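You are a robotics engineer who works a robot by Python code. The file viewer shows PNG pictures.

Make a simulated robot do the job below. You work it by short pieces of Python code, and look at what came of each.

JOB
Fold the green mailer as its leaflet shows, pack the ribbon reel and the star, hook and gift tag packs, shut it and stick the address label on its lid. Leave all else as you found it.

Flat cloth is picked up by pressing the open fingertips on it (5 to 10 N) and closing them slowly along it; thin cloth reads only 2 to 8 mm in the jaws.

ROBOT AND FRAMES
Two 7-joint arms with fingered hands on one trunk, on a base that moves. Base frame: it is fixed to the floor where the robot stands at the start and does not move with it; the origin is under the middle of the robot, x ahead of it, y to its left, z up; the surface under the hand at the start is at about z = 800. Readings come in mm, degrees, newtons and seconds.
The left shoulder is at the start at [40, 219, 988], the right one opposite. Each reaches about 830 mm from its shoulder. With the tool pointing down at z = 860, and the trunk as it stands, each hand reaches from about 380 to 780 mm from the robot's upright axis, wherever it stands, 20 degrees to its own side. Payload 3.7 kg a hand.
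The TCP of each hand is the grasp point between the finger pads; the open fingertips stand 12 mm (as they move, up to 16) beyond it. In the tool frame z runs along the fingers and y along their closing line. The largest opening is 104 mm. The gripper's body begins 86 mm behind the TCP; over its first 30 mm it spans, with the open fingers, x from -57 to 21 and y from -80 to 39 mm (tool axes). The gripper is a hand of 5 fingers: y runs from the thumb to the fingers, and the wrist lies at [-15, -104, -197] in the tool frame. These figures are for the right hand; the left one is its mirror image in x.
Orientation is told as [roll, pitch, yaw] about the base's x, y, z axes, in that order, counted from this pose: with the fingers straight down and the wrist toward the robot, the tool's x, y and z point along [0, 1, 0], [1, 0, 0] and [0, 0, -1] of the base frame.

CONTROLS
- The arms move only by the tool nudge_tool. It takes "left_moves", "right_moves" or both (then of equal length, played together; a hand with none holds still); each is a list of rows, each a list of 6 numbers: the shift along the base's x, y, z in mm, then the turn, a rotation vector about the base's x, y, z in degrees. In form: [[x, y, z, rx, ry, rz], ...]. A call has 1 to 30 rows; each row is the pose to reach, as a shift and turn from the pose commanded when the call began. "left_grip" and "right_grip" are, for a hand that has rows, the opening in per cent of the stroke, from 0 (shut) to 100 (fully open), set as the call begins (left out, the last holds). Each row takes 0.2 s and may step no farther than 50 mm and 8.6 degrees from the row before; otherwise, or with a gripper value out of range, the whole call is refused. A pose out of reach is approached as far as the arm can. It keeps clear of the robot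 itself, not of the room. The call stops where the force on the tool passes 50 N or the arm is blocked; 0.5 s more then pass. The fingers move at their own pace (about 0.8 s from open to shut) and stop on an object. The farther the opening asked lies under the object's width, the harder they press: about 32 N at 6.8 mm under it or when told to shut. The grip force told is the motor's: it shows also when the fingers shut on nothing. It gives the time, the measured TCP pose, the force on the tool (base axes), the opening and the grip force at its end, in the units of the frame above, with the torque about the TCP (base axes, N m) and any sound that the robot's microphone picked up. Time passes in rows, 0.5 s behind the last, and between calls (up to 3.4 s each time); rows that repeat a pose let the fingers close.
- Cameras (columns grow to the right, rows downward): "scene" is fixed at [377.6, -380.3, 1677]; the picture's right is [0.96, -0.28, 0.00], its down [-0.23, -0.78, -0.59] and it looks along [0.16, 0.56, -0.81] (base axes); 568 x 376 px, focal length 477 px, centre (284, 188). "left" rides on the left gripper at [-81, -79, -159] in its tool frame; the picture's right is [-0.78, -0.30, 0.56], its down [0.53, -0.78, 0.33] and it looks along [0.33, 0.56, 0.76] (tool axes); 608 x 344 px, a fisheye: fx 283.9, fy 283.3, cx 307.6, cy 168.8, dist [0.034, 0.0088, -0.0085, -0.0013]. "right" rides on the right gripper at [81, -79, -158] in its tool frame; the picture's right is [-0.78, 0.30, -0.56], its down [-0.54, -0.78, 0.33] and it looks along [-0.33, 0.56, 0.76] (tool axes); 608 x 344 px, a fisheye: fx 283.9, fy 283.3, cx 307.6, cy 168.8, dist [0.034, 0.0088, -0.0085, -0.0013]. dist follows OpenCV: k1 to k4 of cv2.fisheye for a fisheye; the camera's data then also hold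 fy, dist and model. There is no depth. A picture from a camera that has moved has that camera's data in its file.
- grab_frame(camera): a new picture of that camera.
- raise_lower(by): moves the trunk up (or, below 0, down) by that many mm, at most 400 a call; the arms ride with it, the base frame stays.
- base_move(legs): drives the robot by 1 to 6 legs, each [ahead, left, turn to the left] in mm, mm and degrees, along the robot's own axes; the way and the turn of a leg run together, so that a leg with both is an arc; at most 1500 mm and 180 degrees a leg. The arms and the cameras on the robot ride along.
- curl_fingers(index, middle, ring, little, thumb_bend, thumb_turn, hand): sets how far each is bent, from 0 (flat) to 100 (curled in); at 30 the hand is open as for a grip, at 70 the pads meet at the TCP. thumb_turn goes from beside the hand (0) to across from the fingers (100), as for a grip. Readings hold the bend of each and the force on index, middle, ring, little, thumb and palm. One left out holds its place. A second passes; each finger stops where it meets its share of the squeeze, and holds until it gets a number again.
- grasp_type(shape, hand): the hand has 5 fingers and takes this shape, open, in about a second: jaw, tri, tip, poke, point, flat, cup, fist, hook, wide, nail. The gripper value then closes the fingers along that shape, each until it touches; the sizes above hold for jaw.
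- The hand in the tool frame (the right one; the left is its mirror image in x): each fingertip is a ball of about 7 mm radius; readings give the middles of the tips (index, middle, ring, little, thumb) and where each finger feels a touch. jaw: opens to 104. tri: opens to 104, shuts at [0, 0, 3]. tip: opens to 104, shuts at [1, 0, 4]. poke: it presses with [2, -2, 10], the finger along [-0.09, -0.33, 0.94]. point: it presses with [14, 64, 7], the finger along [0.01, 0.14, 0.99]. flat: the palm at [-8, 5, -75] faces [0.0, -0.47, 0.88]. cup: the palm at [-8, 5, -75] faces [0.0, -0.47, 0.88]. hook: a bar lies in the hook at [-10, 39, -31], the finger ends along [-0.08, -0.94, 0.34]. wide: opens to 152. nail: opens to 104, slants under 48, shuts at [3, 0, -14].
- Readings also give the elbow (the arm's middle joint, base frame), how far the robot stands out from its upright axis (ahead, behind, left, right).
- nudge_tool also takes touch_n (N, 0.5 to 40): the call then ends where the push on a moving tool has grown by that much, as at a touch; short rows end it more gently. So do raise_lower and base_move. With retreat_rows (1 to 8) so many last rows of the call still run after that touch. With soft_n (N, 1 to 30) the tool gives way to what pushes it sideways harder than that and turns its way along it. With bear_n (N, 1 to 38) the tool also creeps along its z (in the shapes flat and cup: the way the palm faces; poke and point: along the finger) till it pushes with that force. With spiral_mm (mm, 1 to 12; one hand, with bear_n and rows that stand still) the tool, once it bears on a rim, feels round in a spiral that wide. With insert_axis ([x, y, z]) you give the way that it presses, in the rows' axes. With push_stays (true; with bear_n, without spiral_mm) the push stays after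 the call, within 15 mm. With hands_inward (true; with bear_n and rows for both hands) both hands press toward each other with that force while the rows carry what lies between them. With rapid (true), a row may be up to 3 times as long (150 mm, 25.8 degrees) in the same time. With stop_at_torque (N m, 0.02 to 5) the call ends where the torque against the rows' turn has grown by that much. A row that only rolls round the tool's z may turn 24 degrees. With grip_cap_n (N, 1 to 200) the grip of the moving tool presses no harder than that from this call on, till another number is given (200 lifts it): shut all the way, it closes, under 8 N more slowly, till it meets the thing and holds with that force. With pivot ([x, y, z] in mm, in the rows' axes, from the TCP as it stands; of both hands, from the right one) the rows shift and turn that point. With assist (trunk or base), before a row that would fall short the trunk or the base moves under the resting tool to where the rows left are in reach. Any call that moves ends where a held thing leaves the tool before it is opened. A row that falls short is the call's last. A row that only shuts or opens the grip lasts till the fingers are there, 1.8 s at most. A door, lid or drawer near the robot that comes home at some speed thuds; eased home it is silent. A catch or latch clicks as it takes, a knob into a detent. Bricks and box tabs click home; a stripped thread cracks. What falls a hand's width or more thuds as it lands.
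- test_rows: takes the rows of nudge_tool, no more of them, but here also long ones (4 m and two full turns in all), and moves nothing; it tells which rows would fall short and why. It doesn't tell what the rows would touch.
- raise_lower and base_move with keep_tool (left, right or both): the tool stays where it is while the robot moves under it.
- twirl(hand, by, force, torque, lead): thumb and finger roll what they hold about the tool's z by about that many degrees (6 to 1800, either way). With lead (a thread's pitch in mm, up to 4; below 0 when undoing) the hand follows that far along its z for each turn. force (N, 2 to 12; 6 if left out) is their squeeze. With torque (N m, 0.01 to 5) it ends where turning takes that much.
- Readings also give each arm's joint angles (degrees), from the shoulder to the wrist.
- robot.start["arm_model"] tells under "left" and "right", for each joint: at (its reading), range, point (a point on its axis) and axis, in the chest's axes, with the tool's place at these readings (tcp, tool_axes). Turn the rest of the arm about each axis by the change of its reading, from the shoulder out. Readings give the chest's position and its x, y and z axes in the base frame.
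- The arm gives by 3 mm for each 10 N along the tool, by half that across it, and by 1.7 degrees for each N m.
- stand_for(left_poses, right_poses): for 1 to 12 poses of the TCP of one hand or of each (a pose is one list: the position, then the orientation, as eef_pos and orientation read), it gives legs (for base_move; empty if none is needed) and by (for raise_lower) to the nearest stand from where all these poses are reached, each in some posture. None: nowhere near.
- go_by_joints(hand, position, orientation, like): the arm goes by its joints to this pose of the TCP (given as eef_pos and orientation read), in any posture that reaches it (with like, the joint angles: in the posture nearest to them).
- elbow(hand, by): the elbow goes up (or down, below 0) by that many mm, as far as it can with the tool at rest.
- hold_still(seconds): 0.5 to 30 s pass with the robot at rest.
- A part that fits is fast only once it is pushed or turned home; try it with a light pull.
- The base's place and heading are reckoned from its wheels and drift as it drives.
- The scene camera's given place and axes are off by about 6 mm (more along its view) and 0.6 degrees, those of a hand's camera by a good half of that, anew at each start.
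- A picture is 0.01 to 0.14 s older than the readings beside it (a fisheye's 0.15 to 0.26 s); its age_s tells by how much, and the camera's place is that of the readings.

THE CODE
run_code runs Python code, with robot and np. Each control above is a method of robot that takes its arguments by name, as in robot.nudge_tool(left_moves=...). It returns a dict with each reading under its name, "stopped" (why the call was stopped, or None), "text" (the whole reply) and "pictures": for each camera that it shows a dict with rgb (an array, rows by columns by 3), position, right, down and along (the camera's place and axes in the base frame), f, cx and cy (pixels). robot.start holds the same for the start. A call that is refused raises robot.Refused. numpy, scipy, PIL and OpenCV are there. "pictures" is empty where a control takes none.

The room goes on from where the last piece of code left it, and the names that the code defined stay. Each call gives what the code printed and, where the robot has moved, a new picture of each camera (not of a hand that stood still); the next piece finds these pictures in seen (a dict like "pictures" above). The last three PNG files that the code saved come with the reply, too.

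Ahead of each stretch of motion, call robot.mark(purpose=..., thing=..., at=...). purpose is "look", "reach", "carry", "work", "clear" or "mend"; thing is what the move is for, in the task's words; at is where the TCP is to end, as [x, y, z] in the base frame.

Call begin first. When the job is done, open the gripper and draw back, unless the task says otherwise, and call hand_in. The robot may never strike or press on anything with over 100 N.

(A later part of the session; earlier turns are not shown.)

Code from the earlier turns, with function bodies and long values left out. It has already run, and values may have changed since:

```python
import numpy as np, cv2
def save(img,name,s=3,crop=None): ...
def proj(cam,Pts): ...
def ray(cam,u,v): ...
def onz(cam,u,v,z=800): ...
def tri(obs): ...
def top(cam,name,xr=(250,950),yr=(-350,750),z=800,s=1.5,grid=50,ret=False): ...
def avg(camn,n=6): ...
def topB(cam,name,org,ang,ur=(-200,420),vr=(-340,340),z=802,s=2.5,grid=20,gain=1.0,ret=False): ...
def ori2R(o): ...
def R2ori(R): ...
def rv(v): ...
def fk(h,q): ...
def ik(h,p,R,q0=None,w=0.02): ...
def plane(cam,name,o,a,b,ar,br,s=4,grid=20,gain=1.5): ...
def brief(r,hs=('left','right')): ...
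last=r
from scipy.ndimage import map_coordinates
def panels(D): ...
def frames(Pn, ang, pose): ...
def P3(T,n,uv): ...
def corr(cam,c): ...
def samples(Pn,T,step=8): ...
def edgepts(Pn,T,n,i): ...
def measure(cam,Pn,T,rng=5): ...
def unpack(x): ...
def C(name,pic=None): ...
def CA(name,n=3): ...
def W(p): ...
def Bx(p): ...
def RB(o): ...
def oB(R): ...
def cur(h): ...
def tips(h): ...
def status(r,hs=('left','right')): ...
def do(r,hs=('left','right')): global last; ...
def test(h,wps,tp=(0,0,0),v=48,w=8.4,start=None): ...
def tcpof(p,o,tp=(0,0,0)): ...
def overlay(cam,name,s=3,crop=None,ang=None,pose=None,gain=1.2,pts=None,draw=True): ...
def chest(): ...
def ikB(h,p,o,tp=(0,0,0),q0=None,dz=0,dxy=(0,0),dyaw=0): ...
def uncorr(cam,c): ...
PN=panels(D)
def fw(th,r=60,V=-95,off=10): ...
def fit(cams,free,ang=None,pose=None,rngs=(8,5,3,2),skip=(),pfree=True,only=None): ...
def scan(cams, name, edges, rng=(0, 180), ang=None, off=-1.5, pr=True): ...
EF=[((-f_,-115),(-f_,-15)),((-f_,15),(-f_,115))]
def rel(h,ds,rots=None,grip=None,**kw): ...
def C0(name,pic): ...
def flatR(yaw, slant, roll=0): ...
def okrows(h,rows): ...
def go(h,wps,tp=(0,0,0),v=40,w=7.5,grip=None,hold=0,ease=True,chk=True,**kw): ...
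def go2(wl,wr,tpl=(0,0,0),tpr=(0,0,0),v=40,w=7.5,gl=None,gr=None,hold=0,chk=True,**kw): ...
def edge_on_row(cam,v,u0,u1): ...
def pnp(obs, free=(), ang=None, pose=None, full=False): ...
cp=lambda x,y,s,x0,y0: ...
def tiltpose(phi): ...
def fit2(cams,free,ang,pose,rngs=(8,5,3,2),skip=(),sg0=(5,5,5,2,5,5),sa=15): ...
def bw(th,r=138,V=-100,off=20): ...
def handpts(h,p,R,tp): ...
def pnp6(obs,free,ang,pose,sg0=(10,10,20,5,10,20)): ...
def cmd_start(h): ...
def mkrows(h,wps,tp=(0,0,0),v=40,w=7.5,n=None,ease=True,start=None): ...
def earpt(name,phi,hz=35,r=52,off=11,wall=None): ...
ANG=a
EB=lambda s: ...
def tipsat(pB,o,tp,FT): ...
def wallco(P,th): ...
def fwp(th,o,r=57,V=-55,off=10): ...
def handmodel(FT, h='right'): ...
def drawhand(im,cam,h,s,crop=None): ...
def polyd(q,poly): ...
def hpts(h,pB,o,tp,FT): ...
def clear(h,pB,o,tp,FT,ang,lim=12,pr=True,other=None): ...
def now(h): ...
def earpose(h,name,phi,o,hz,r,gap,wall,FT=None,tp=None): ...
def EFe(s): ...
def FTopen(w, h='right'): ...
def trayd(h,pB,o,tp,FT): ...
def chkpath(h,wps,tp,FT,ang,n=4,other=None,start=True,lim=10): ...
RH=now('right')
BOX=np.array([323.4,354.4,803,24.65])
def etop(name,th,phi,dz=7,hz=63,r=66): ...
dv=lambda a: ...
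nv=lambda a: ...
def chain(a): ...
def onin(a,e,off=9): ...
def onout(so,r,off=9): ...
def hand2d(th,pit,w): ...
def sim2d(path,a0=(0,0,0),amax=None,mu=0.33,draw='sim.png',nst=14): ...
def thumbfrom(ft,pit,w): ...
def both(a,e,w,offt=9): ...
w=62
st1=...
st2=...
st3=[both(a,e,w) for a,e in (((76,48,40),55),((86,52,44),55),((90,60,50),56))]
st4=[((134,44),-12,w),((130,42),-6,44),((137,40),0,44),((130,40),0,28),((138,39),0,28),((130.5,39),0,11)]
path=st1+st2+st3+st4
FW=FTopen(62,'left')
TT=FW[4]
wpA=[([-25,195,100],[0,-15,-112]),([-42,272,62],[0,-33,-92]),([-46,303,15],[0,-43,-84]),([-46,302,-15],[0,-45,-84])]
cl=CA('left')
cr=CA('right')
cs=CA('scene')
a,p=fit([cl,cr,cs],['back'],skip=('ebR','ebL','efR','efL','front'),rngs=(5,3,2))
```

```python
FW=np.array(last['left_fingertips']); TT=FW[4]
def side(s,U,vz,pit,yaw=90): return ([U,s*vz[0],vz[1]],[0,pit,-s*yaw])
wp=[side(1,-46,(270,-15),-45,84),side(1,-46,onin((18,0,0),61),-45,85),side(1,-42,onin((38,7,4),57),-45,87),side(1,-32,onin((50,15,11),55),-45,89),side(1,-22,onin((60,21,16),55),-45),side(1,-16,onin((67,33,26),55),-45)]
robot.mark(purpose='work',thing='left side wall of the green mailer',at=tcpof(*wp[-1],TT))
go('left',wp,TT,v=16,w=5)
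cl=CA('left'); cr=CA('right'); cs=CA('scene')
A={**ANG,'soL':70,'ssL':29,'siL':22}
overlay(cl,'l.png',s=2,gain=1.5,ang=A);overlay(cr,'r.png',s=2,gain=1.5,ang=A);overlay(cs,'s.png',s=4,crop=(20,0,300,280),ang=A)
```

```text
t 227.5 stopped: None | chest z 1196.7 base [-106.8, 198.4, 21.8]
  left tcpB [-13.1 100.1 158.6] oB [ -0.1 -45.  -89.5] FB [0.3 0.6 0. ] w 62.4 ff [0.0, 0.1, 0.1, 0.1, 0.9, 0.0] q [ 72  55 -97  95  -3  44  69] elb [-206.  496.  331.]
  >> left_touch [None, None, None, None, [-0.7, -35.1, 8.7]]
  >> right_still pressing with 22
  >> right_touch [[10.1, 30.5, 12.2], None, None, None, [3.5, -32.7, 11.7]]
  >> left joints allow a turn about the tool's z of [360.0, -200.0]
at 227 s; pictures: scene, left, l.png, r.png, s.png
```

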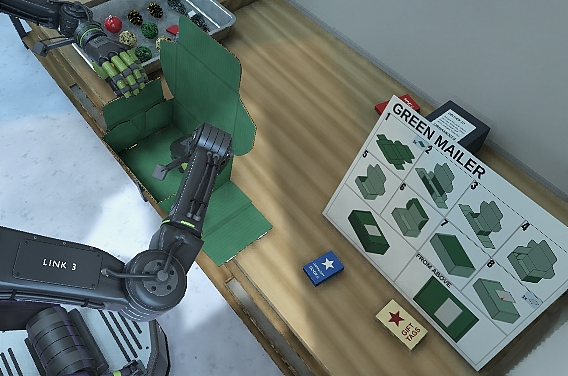

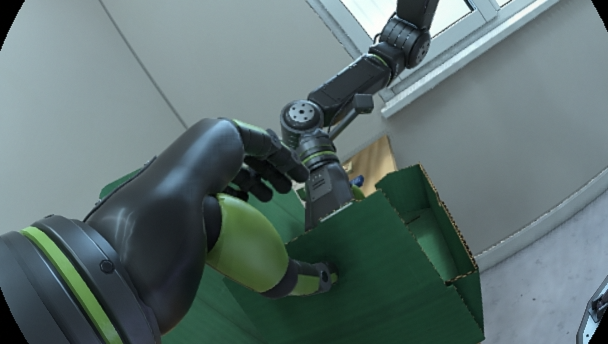

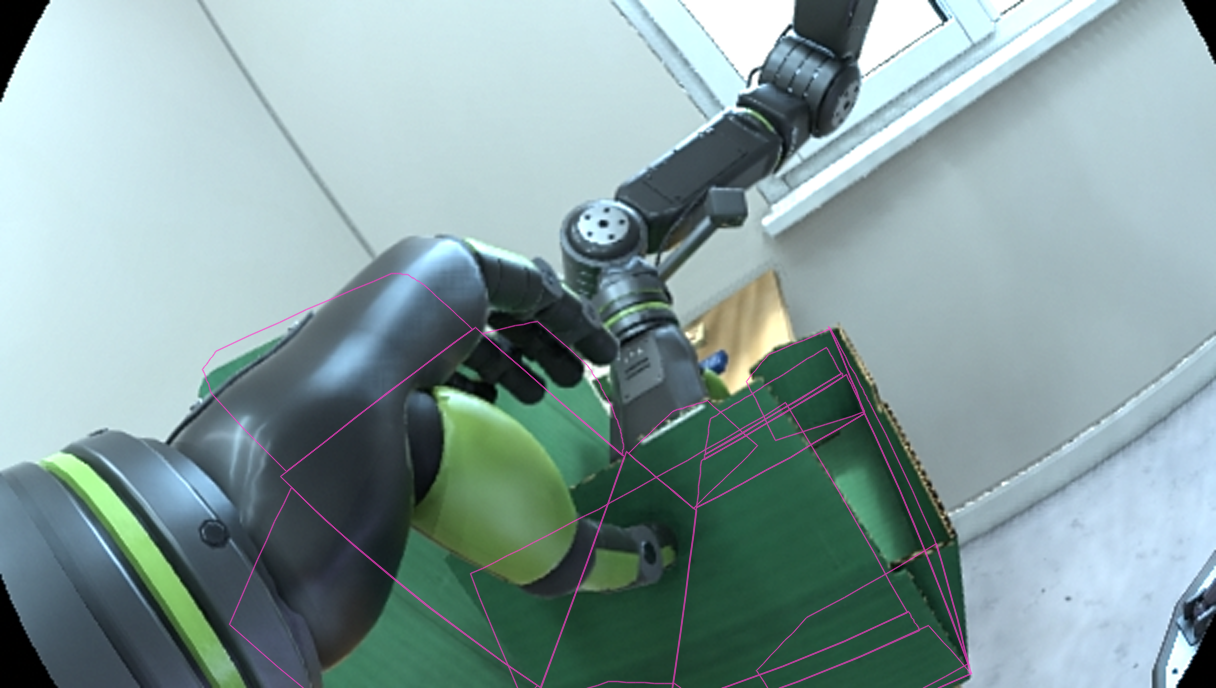

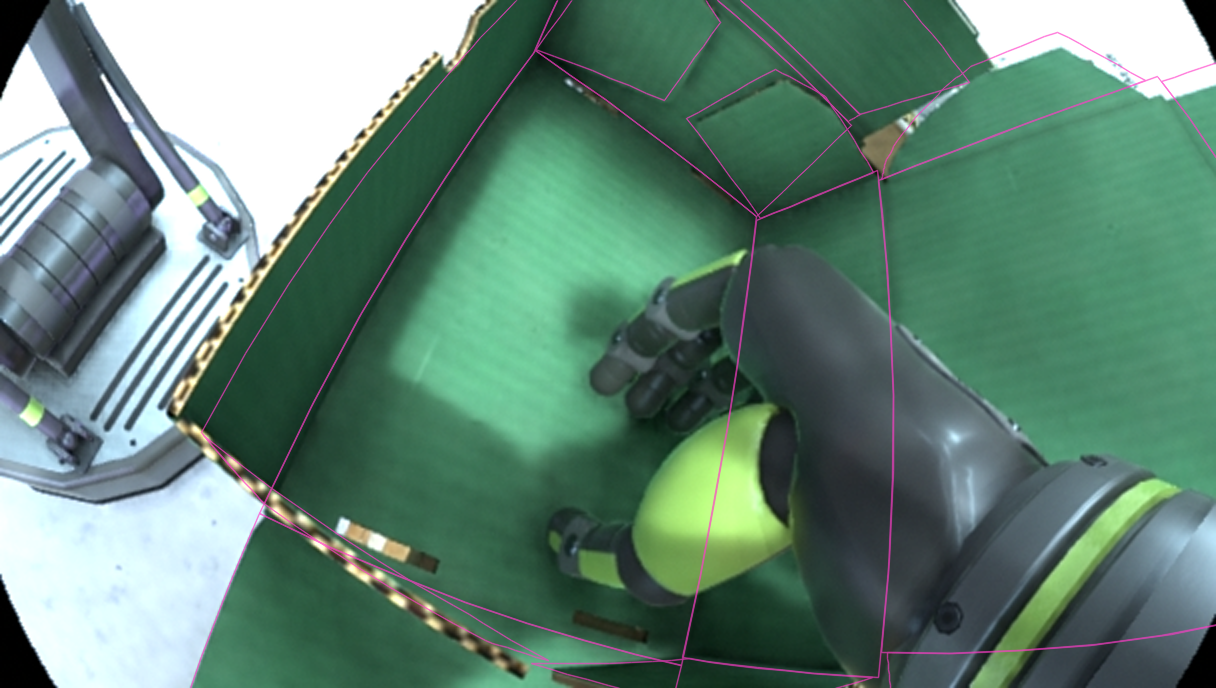

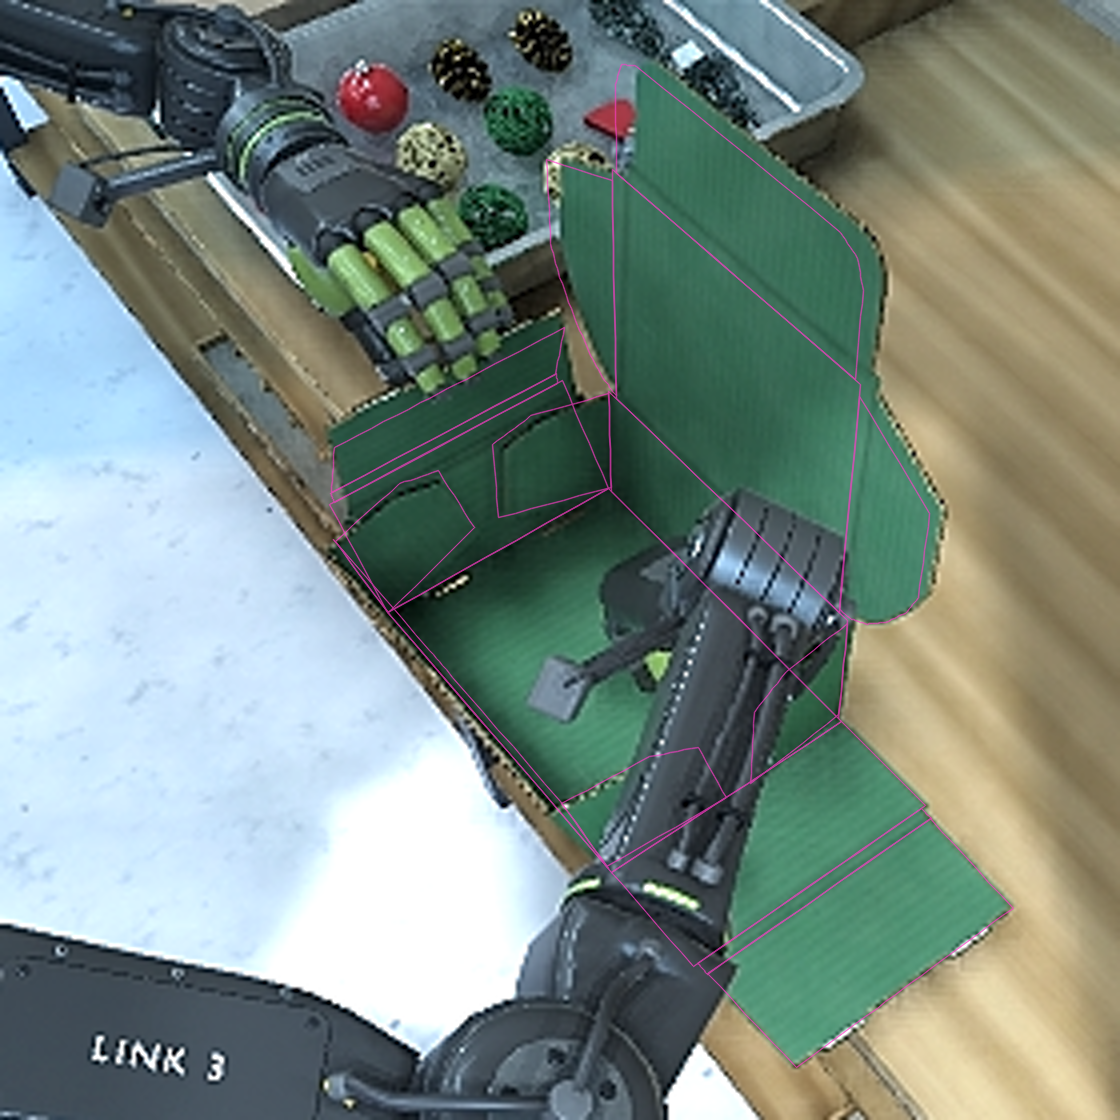

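```python
def sidescan(cams,s,so_r,g_r,split=0.55,step=1.):
    n='L' if s>0 else 'R'; BR=[]
    for cam in cams:
        im=cam['rgb'].astype(float); br=(im[...,0]-im[...,1]*0.55)/(im[...,1]+25); BR.append(cv2.GaussianBlur(br,(0,0),0.7))
    eds=[('so'+n,(-77.8,s*135),(-77.8,s*196)),('so'+n,(77.8,s*135),(77.8,s*196)),('si'+n,(-74.3,s*208),(-71.8,s*279)),('si'+n,(74.3,s*208),(71.8,s*279)),('si'+n,(-71,s*280),(71,s*280))]
    res=[]
    sub={k:PN[k] for k in ('base','so'+n,'ss'+n,'si'+n)}
    for so in np.arange(*so_r,step):
        for g in np.arange(*g_r,step*1.5):
            T=frames(sub,{'so'+n:so,'ss'+n:g*split,'si'+n:g*(1-split)},np.r_[BOX[:2],BOX[2]-1.5,BOX[3]]); tot=0
            X=np.concatenate([P3(T,e[0],np.linspace(e[1],e[2],16)) for e in eds])
            for cam,br in zip(cams,BR):
                uv=proj(cam,X).reshape(5,16,2); d=np.gradient(uv,axis=1); d/=np.linalg.norm(d,axis=2)[...,None]+1e-9; nn=np.stack([d[...,1],-d[...,0]],-1).reshape(-1,2); uv=uv.reshape(-1,2)
                gg=lambda Y: map_coordinates(br,[Y[:,1],Y[:,0]],order=1,cval=0)
                tot+=np.clip(gg(uv)-np.maximum(gg(uv+3*nn),gg(uv-3*nn)),0,0.2).mean()
            res.append((tot,so,g))
    res.sort(reverse=True); print([(round(a,3),float(b),float(c)) for a,b,c in res[:4]]); _,so,g=res[0]
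    return {'so'+n:so,'ss'+n:g*split,'si'+n:g*(1-split)}
def walls(cams):
    a,p=fit(cams,['back'],skip=('ebR','ebL','efR','efL','front','siL','siR')if ANG.get('soR',0)>5 else ('ebR','ebL','efR','efL','front','siL'),rngs=(10,6,3,2)); ANG.update(back=a['back'])
    r=scan(cams,'front',EF,(55,120)); ANG['front']=max(r,key=lambda x:x[1])[0]; return p
p=walls([cl,cr,cs]); ANG.update(sidescan([cl,cr,cs],1,(60,92),(15,70)))
scan([cl,cr,cs],'efL',EFe(1),(60,130)); scan([cl,cr,cs],'ebL',EB(1),(60,130))
overlay(cl,'l.png',s=2,gain=1.5);overlay(cr,'r.png',s=2,gain=1.5);overlay(cs,'s.png',s=4,crop=(20,0,300,280))
```

```text
n [16, 31, 98] med 0.28 [324.7 355.7 803.   24.5] {'front': 81.0, 'back': 76.8, 'wR': 5.9, 'lid': -0.2, 'ebR': 78.0, 'ebL': 82.0, 'efR': 80.0, 'wL': -0.1, 'efL': 78.0}
front [(77.5, 0.052), (77.5, 0.058), (73.0, 0.074)]
[(np.float64(0.021), 83.0, 16.5), (np.float64(0.021), 84.0, 15.0), (np.float64(0.02), 82.0, 18.0), (np.float64(0.02), 83.0, 15.0)]
efL [(85.5, 0.033), (93.0, 0.005), (87.0, 0.009)]
ebL [(109.0, 0.002), (93.5, 0.015), (93.0, 0.021)]
at 227 s; pictures: l.png, r.png, s.png
```

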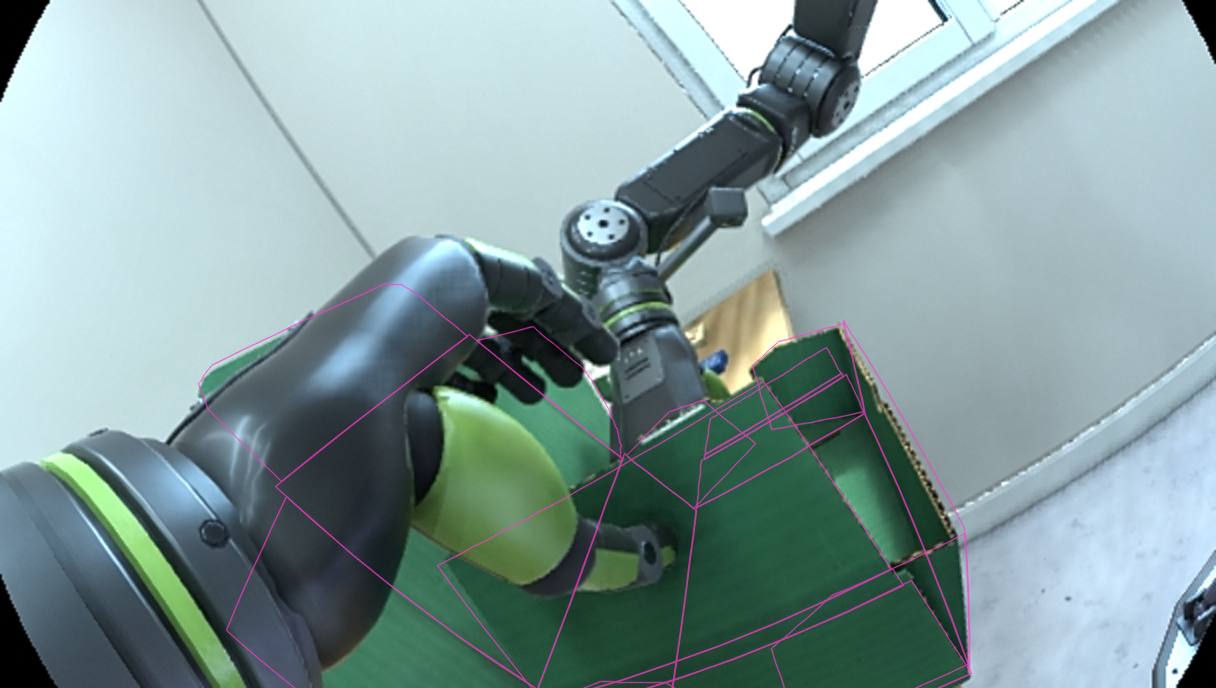

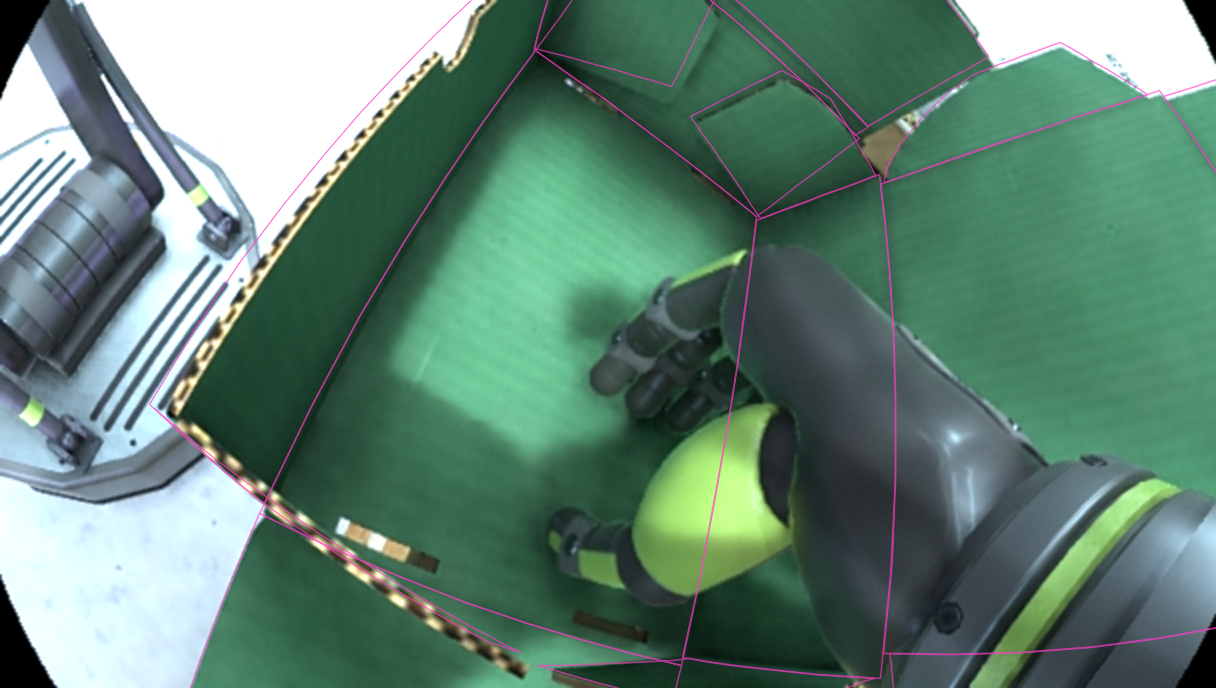

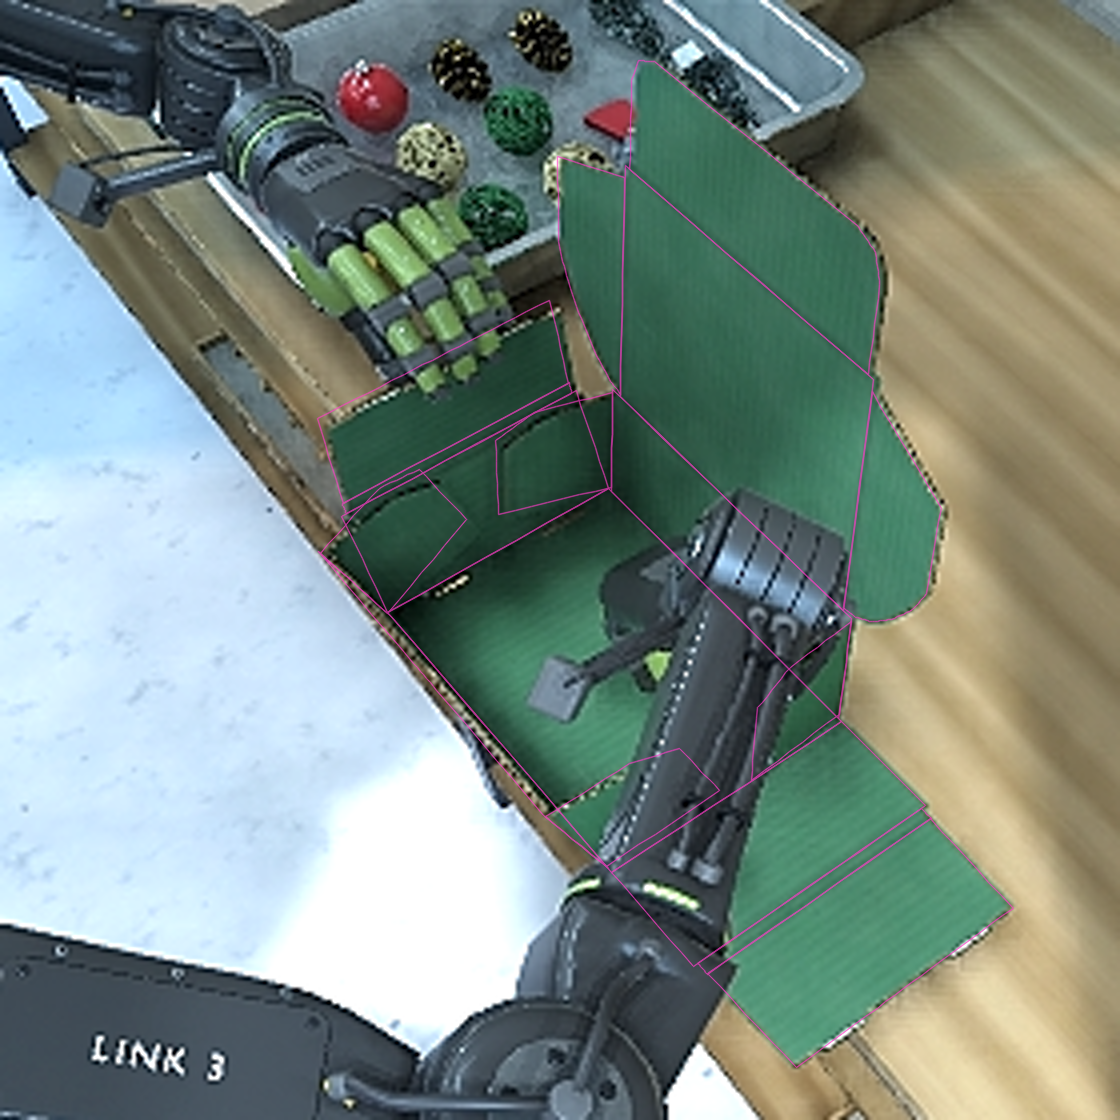

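```python
wp=[side(1,-16,(165,128),-45),side(1,-16,(215,112),-45),side(1,-18,(268,105),-45),side(1,-20,(292,90),-45)]
robot.mark(purpose='reach',thing='left inner wall flap of the green mailer',at=tcpof(*side(1,-20,(285,55),-46),TT))
go('left',wp,TT,v=30,w=5)
cl=CA('left'); cr=CA('right'); cs=CA('scene')
ANG.update(sidescan([cl,cr,cs],1,(25,70),(0,50))); ANG['front']=scan([cl,cr],'front',EF,(55,120))[1][0]
print(np.round(chain([ANG['soL'],ANG['ssL'],ANG['siL']])),tips('left').round())
overlay(cl,'l.png',s=2,gain=1.5);overlay(cr,'r.png',s=2,gain=1.5);overlay(cs,'s.png',s=4,crop=(20,0,300,280))
```

```text
t 229.5 stopped: None | chest z 1199.7 base [-106.8, 198.4, 21.8]
  left tcpB [-19.2 266.7 121.3] oB [ -0.1 -45.2 -90. ] FB [ 0.6 -0.3  0.9] w 63.9 ff [0.0, 0.1, 0.0, 0.0, 0.0, 0.1] q [ 66  65 -97  77  -3  72  61] elb [-257.  531.  336.]
  >> right_still pressing with 22
  >> right_touch [[10.5, 29.8, 12.0], None, None, None, [4.1, -32.6, 12.5]]
  >> left joints allow a turn about the tool's z of [260.0, -70.0]
[(np.float64(0.055), 37.0, 6.0), (np.float64(0.053), 38.0, 1.5), (np.float64(0.051), 38.0, 3.0), (np.float64(0.05), 39.0, 0.0)]
front [(76.5, 0.03), (78.0, 0.055)]
[[121.  -2.]
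 [182.  45.]
 [189.  50.]
 [243. 101.]] [[-25. 237. 146.]
 [ -8. 236. 145.]
 [  9. 239. 149.]
 [ 23. 247. 159.]
 [-19. 293.  90.]]
at 229 s; pictures: scene, left, l.png, r.png, s.png
```

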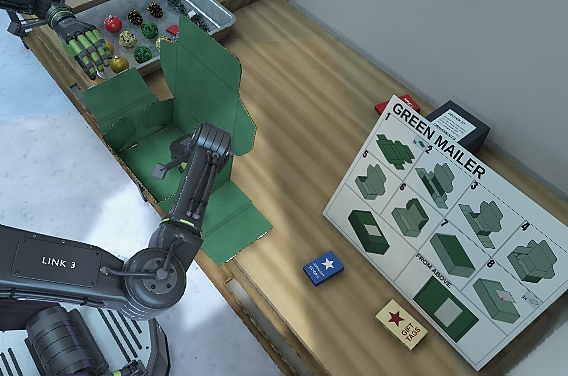

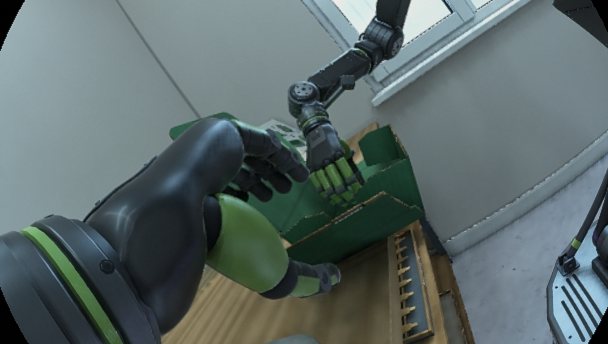

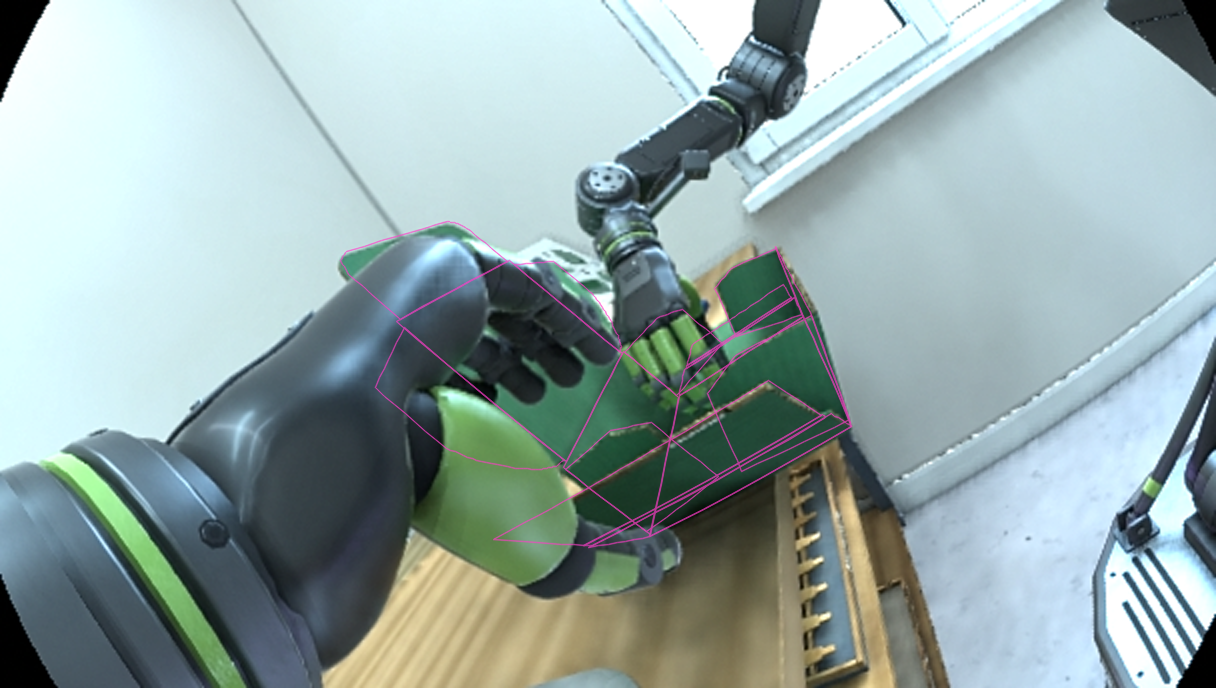

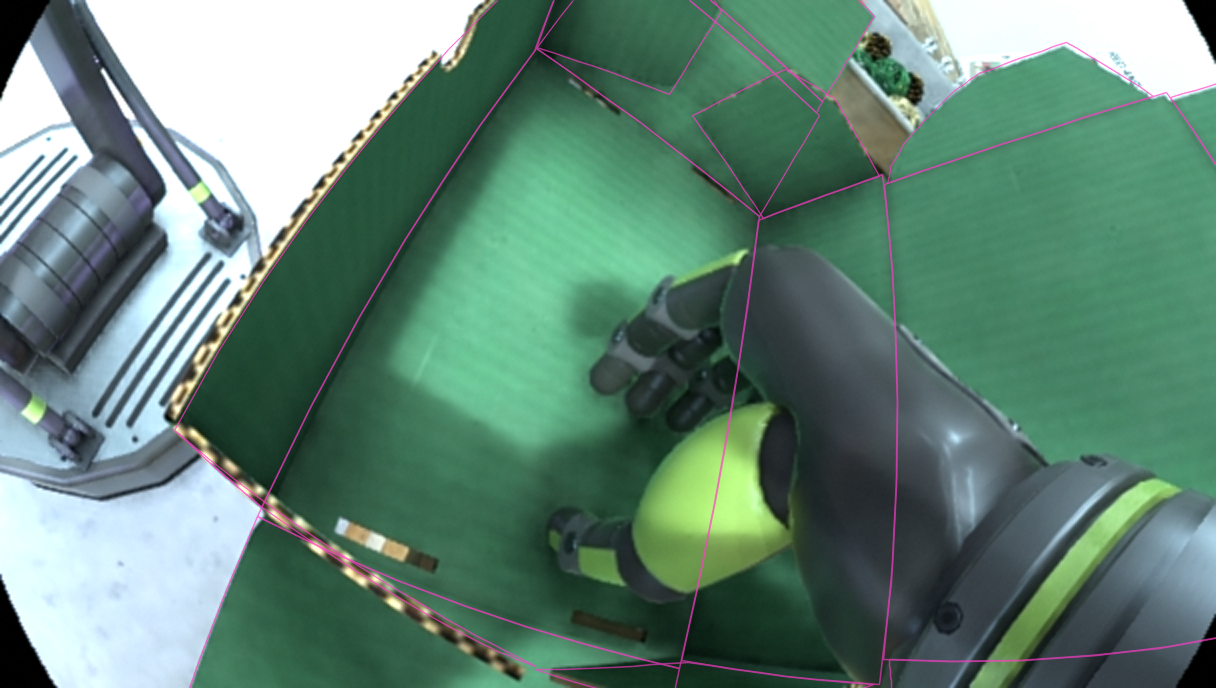

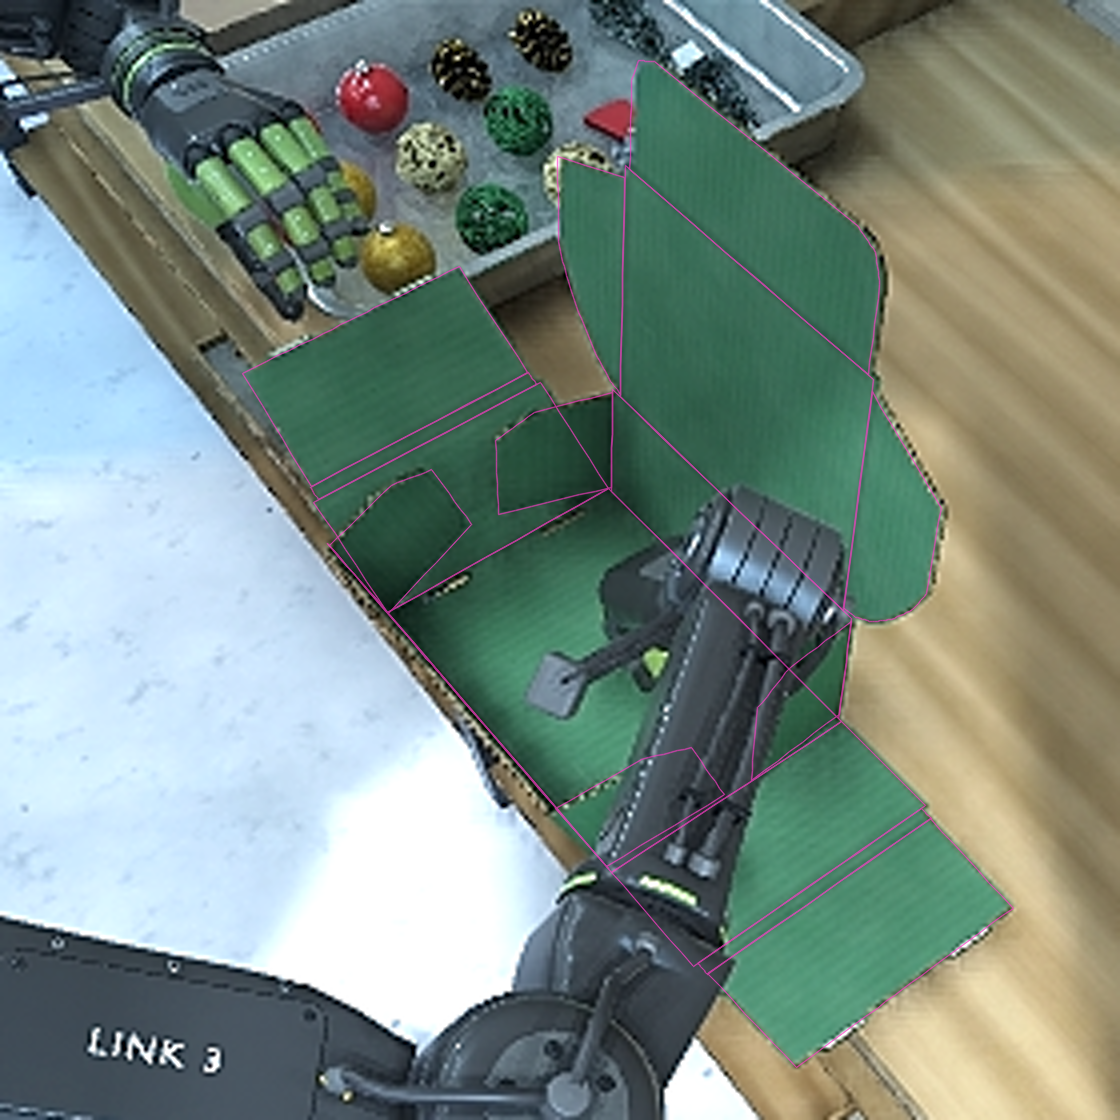

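```python
w=62
def byft(s,U,ft,pit,yaw=90): return side(s,U,thumbfrom(ft,pit,w),pit,yaw)
wpA=[byft(1,-28,(260,125),-43,87),byft(1,-32,(258,84),-42,85)]
wpB=[byft(1,-30,onin((44,3,2),56,10),-43,86),byft(1,-24,onin((56,5,3),55,8.5),-45,88),byft(1,-18,onin((70,8,6),55,8.5),-45),byft(1,-15,onin((82,14,10),55,8.5),-45),byft(1,-15,onin((88,24,18),55,8.5),-45)]
chkpath('left',wpA+wpB[:1],TT,FW,{},other=RH,lim=14)
go('left',wpA,TT,v=25)
robot.mark(purpose='work',thing='left inner wall of the green mailer (roll it in)',at=tcpof([-15,117,42],[0,0,-90]))
go('left',wpB,TT,v=16,w=5)
cl=CA('left'); cr=CA('right'); cs=CA('scene')
ANG.update(sidescan([cl,cr,cs],1,(75,95),(20,70))); p=walls([cl,cr,cs]); ANG['front']=scan([cr],'front',EF,(55,120))[0][0]
overlay(cl,'l.png',s=2,gain=1.5);overlay(cr,'r.png',s=2,gain=1.5);overlay(cs,'s.png',s=4,crop=(20,0,300,280))
```

```text
[-28 318  74] [  0 -43 -87] {}
[-32 316  34] [  0 -42 -85] {'siL': (7, 'I3', 'out', [-32, 287]), 'tray': (29, 'R3')}
[-30 284  42] [  0 -43 -86] {'siL': (-7, 'I3', 'in', [-32, 267])}
t 231.4 stopped: None | chest z 1199.7 base [-106.8, 198.4, 21.8]
  left tcpB [-29.7 289.7  63.7] oB [  0.4 -41.7 -85.5] FB [-0.8  0.4  0.6] w 63.9 ff [0.0, 0.1, 0.0, 0.0, 0.0, 0.0] q [ 59  66 -97  74  -2  69  54] elb [-263.  530.  316.]
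  >> right_still pressing with 22
  >> right_touch [[10.4, 29.3, 12.7], None, None, None, [4.7, -33.3, 12.0]]
  >> left joints allow a turn about the tool's z of [360.0, -240.0]
t 234.5 stopped: None | chest z 1200.8 base [-106.8, 198.5, 21.8]
  left tcpB [-15.  121.7 107.2] oB [ -0.3 -45.1 -89.6] FB [-0.4  2.6  1.5] w 63.6 ff [2.3, 0.0, 0.0, 0.0, 0.0, 0.0] q [ 65  54 -96  88  -2  50  62] elb [-208.  490.  306.]
  >> left_touch [[-10.5, 39.2, 11.3], None, None, None, None]
  >> right_still pressing with 22
  >> right_touch [[10.1, 30.0, 11.6], None, None, None, [4.0, -32.6, 11.6]]
  >> left joints allow a turn about the tool's z of [360.0, -210.0]
[(np.float64(0.034), 94.0, 39.5), (np.float64(0.033), 94.0, 41.0), (np.float64(0.032), 93.0, 42.5), (np.float64(0.029), 93.0, 41.0)]
n [12, 26, 94] med 0.27 [324.7 356.1 803.   24.4] {'front': 78.0, 'back': 74.9, 'wR': 5.9, 'lid': -0.2, 'ebR': 78.0, 'ebL': 82.0, 'efR': 80.0, 'wL': -0.1, 'efL': 78.0, 'soL': 94.0, 'ssL': 21.7, 'siL': 17.8}
front [(76.0, 0.045), (77.0, 0.064), (72.0, 0.062)]
front [(77.0, 0.064)]
at 234 s; pictures: scene, left, l.png, r.png, s.png
```

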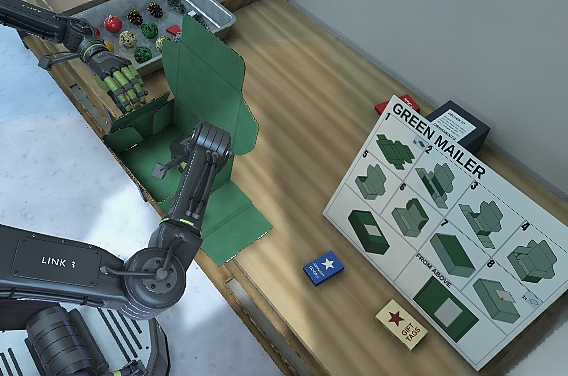

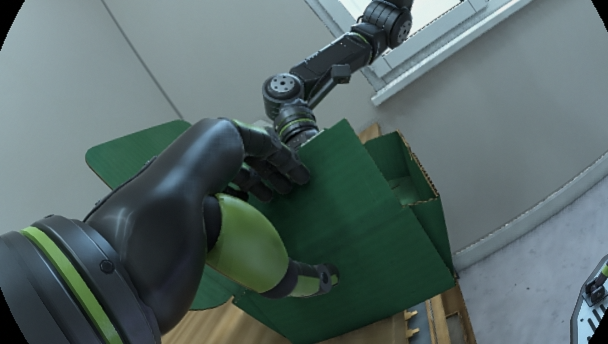

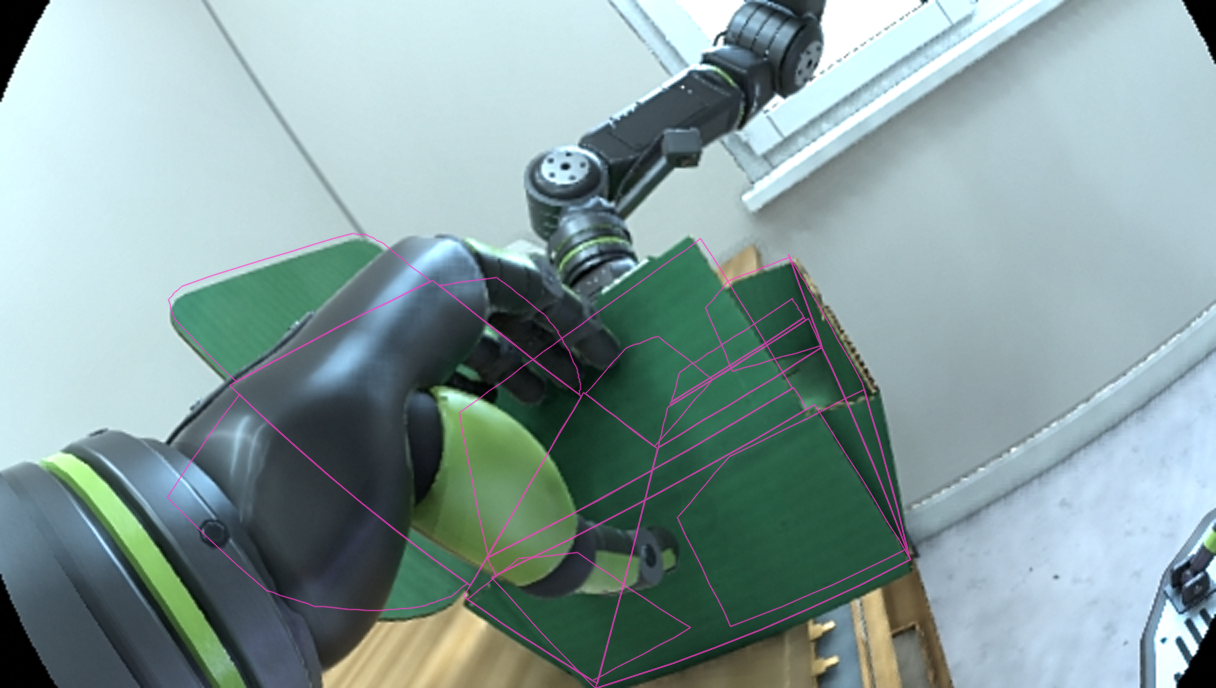

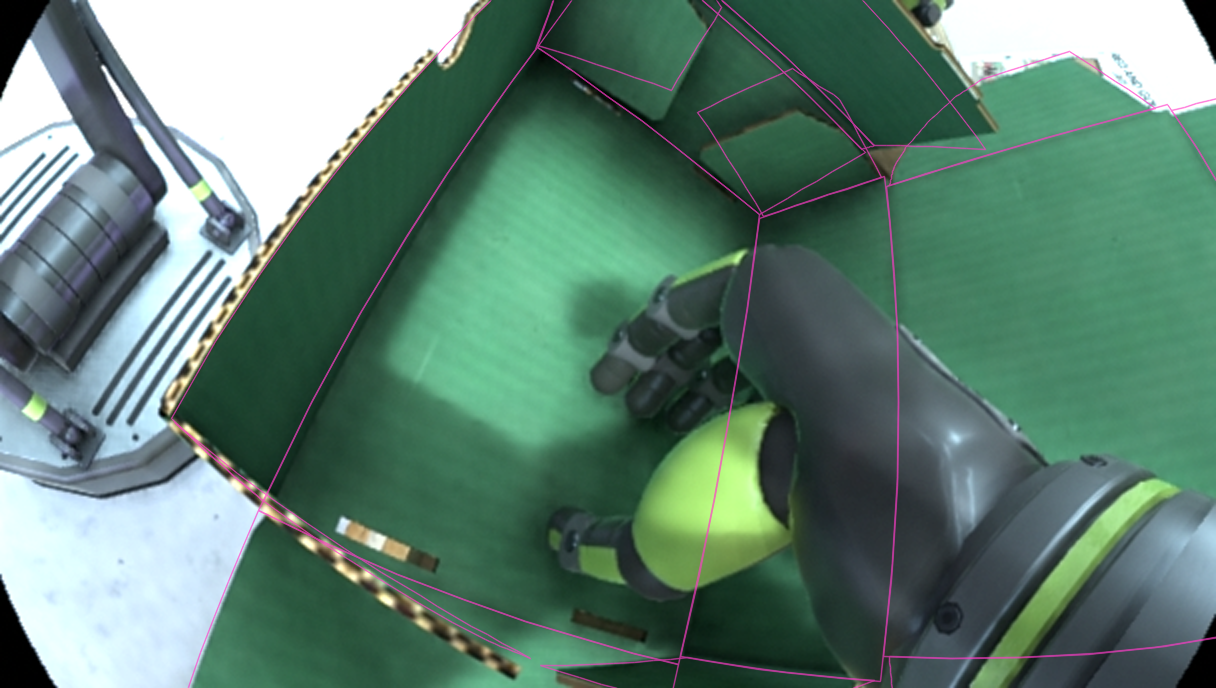

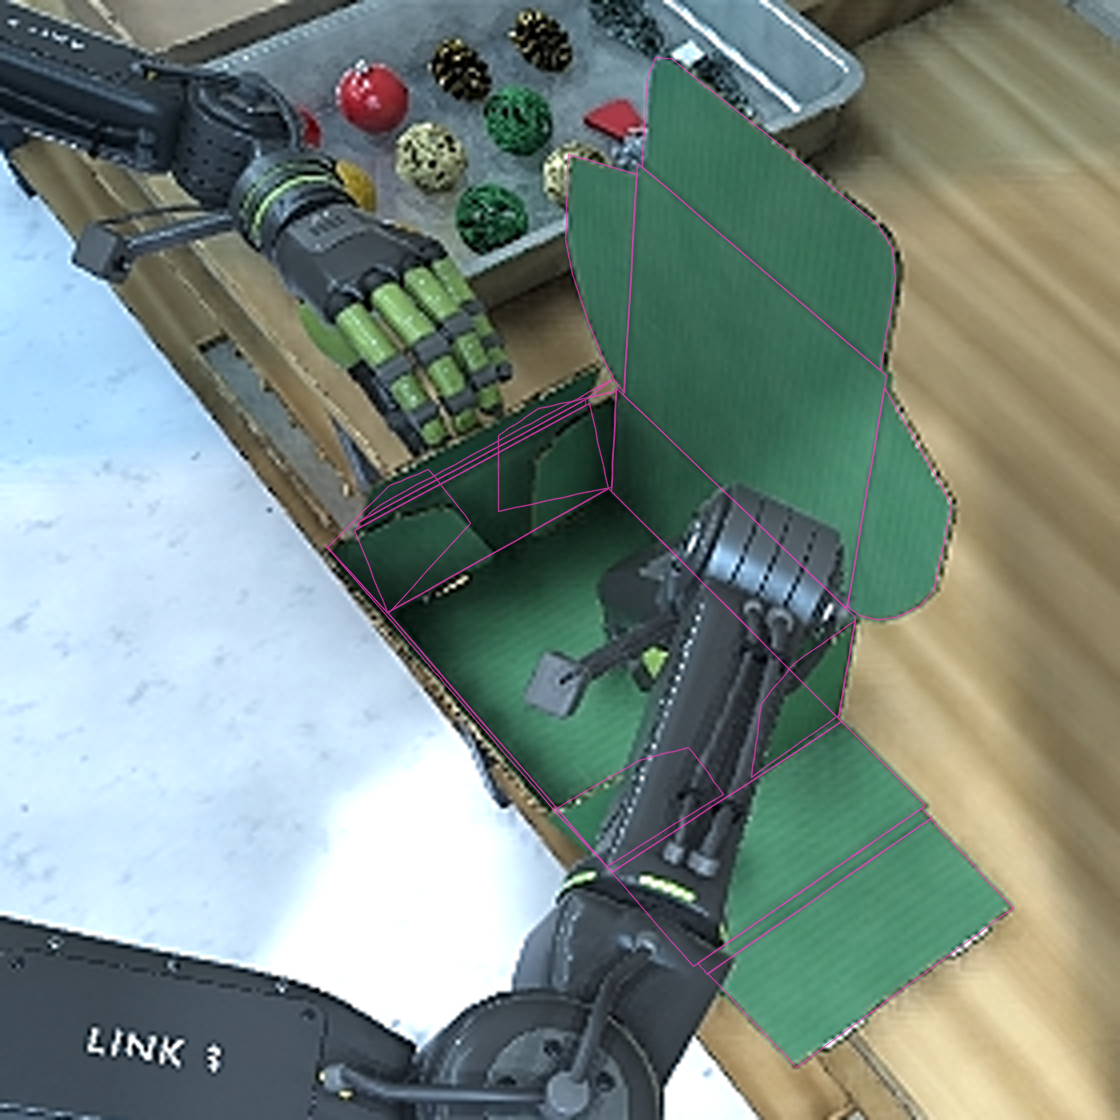

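```python
print(tips('left').round())
wp=[byft(1,-15,onin((88,33,27),50,8.5),-42),byft(1,-15,onin((87,44,36),52,8.5),-36)]
print([np.round(w_[0]) for w_ in wp])
go('left',wp,TT,v=6,w=3,touch_n=6)
cl=CA('left'); cr=CA('right'); cs=CA('scene')
ANG.update(sidescan([cl,cr,cs],1,(78,100),(50,100))); p=walls([cl,cr,cs]); ANG['front']=scan([cr],'front',EF,(55,120))[0][0]
scan([cl,cr,cs],'efL',EFe(1),(70,140)); scan([cl,cr,cs],'ebL',EB(1),(70,140))
overlay(cl,'l.png',s=2,gain=1.7,draw=False);overlay(cr,'r.png',s=2,gain=1.7,draw=False);overlay(cs,'s.png',s=4,crop=(20,0,300,280),gain=1.6)
```

```text
[[-21.  93. 130.]
 [ -4.  91. 131.]
 [ 13.  94. 135.]
 [ 27. 102. 144.]
 [-15. 148.  76.]]
[array([-15., 140.,  66.]), array([-15., 134.,  58.])]
t 236.3 stopped: None | chest z 1200.8 base [-106.8, 198.4, 21.8]
  left tcpB [-12.  103.9  84.2] oB [ -0.1 -36.1 -89.9] FB [0.7 0.8 5.3] w 64.5 ff [0.0, 4.8, 0.0, 0.0, 0.0, 0.0] q [  70   51 -102   90   -9   41   68] elb [-190.  476.  317.]
  >> left_touch [None, [10.0, 38.6, 11.5], None, None, None]
  >> right_still pressing with 22
  >> right_touch [[9.5, 30.5, 11.9], None, None, None, [3.9, -32.2, 12.1]]
  >> left joints allow a turn about the tool's z of [260.0, -200.0]
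[(np.float64(0.069), 99.0, 59.0), (np.float64(0.06), 98.0, 60.5), (np.float64(0.053), 97.0, 62.0), (np.float64(0.051), 96.0, 65.0)]
n [18, 25, 87] med 0.26 [324.2 355.5 803.   24.5] {'front': 77.0, 'back': 75.4, 'wR': 5.9, 'lid': -0.2, 'ebR': 78.0, 'ebL': 82.0, 'efR': 80.0, 'wL': -0.1, 'efL': 78.0, 'soL': 99.0, 'ssL': 32.5, 'siL': 26.5}
front [(76.0, 0.054), (77.0, 0.059), (72.5, 0.07)]
front [(77.0, 0.059)]
efL [(111.0, 0.03), (99.5, 0.014), (135.5, 0.014)]
ebL [(118.5, 0.006), (110.0, 0.095), (83.0, 0.026)]
at 236 s; pictures: scene, left, l.png, r.png, s.png
```

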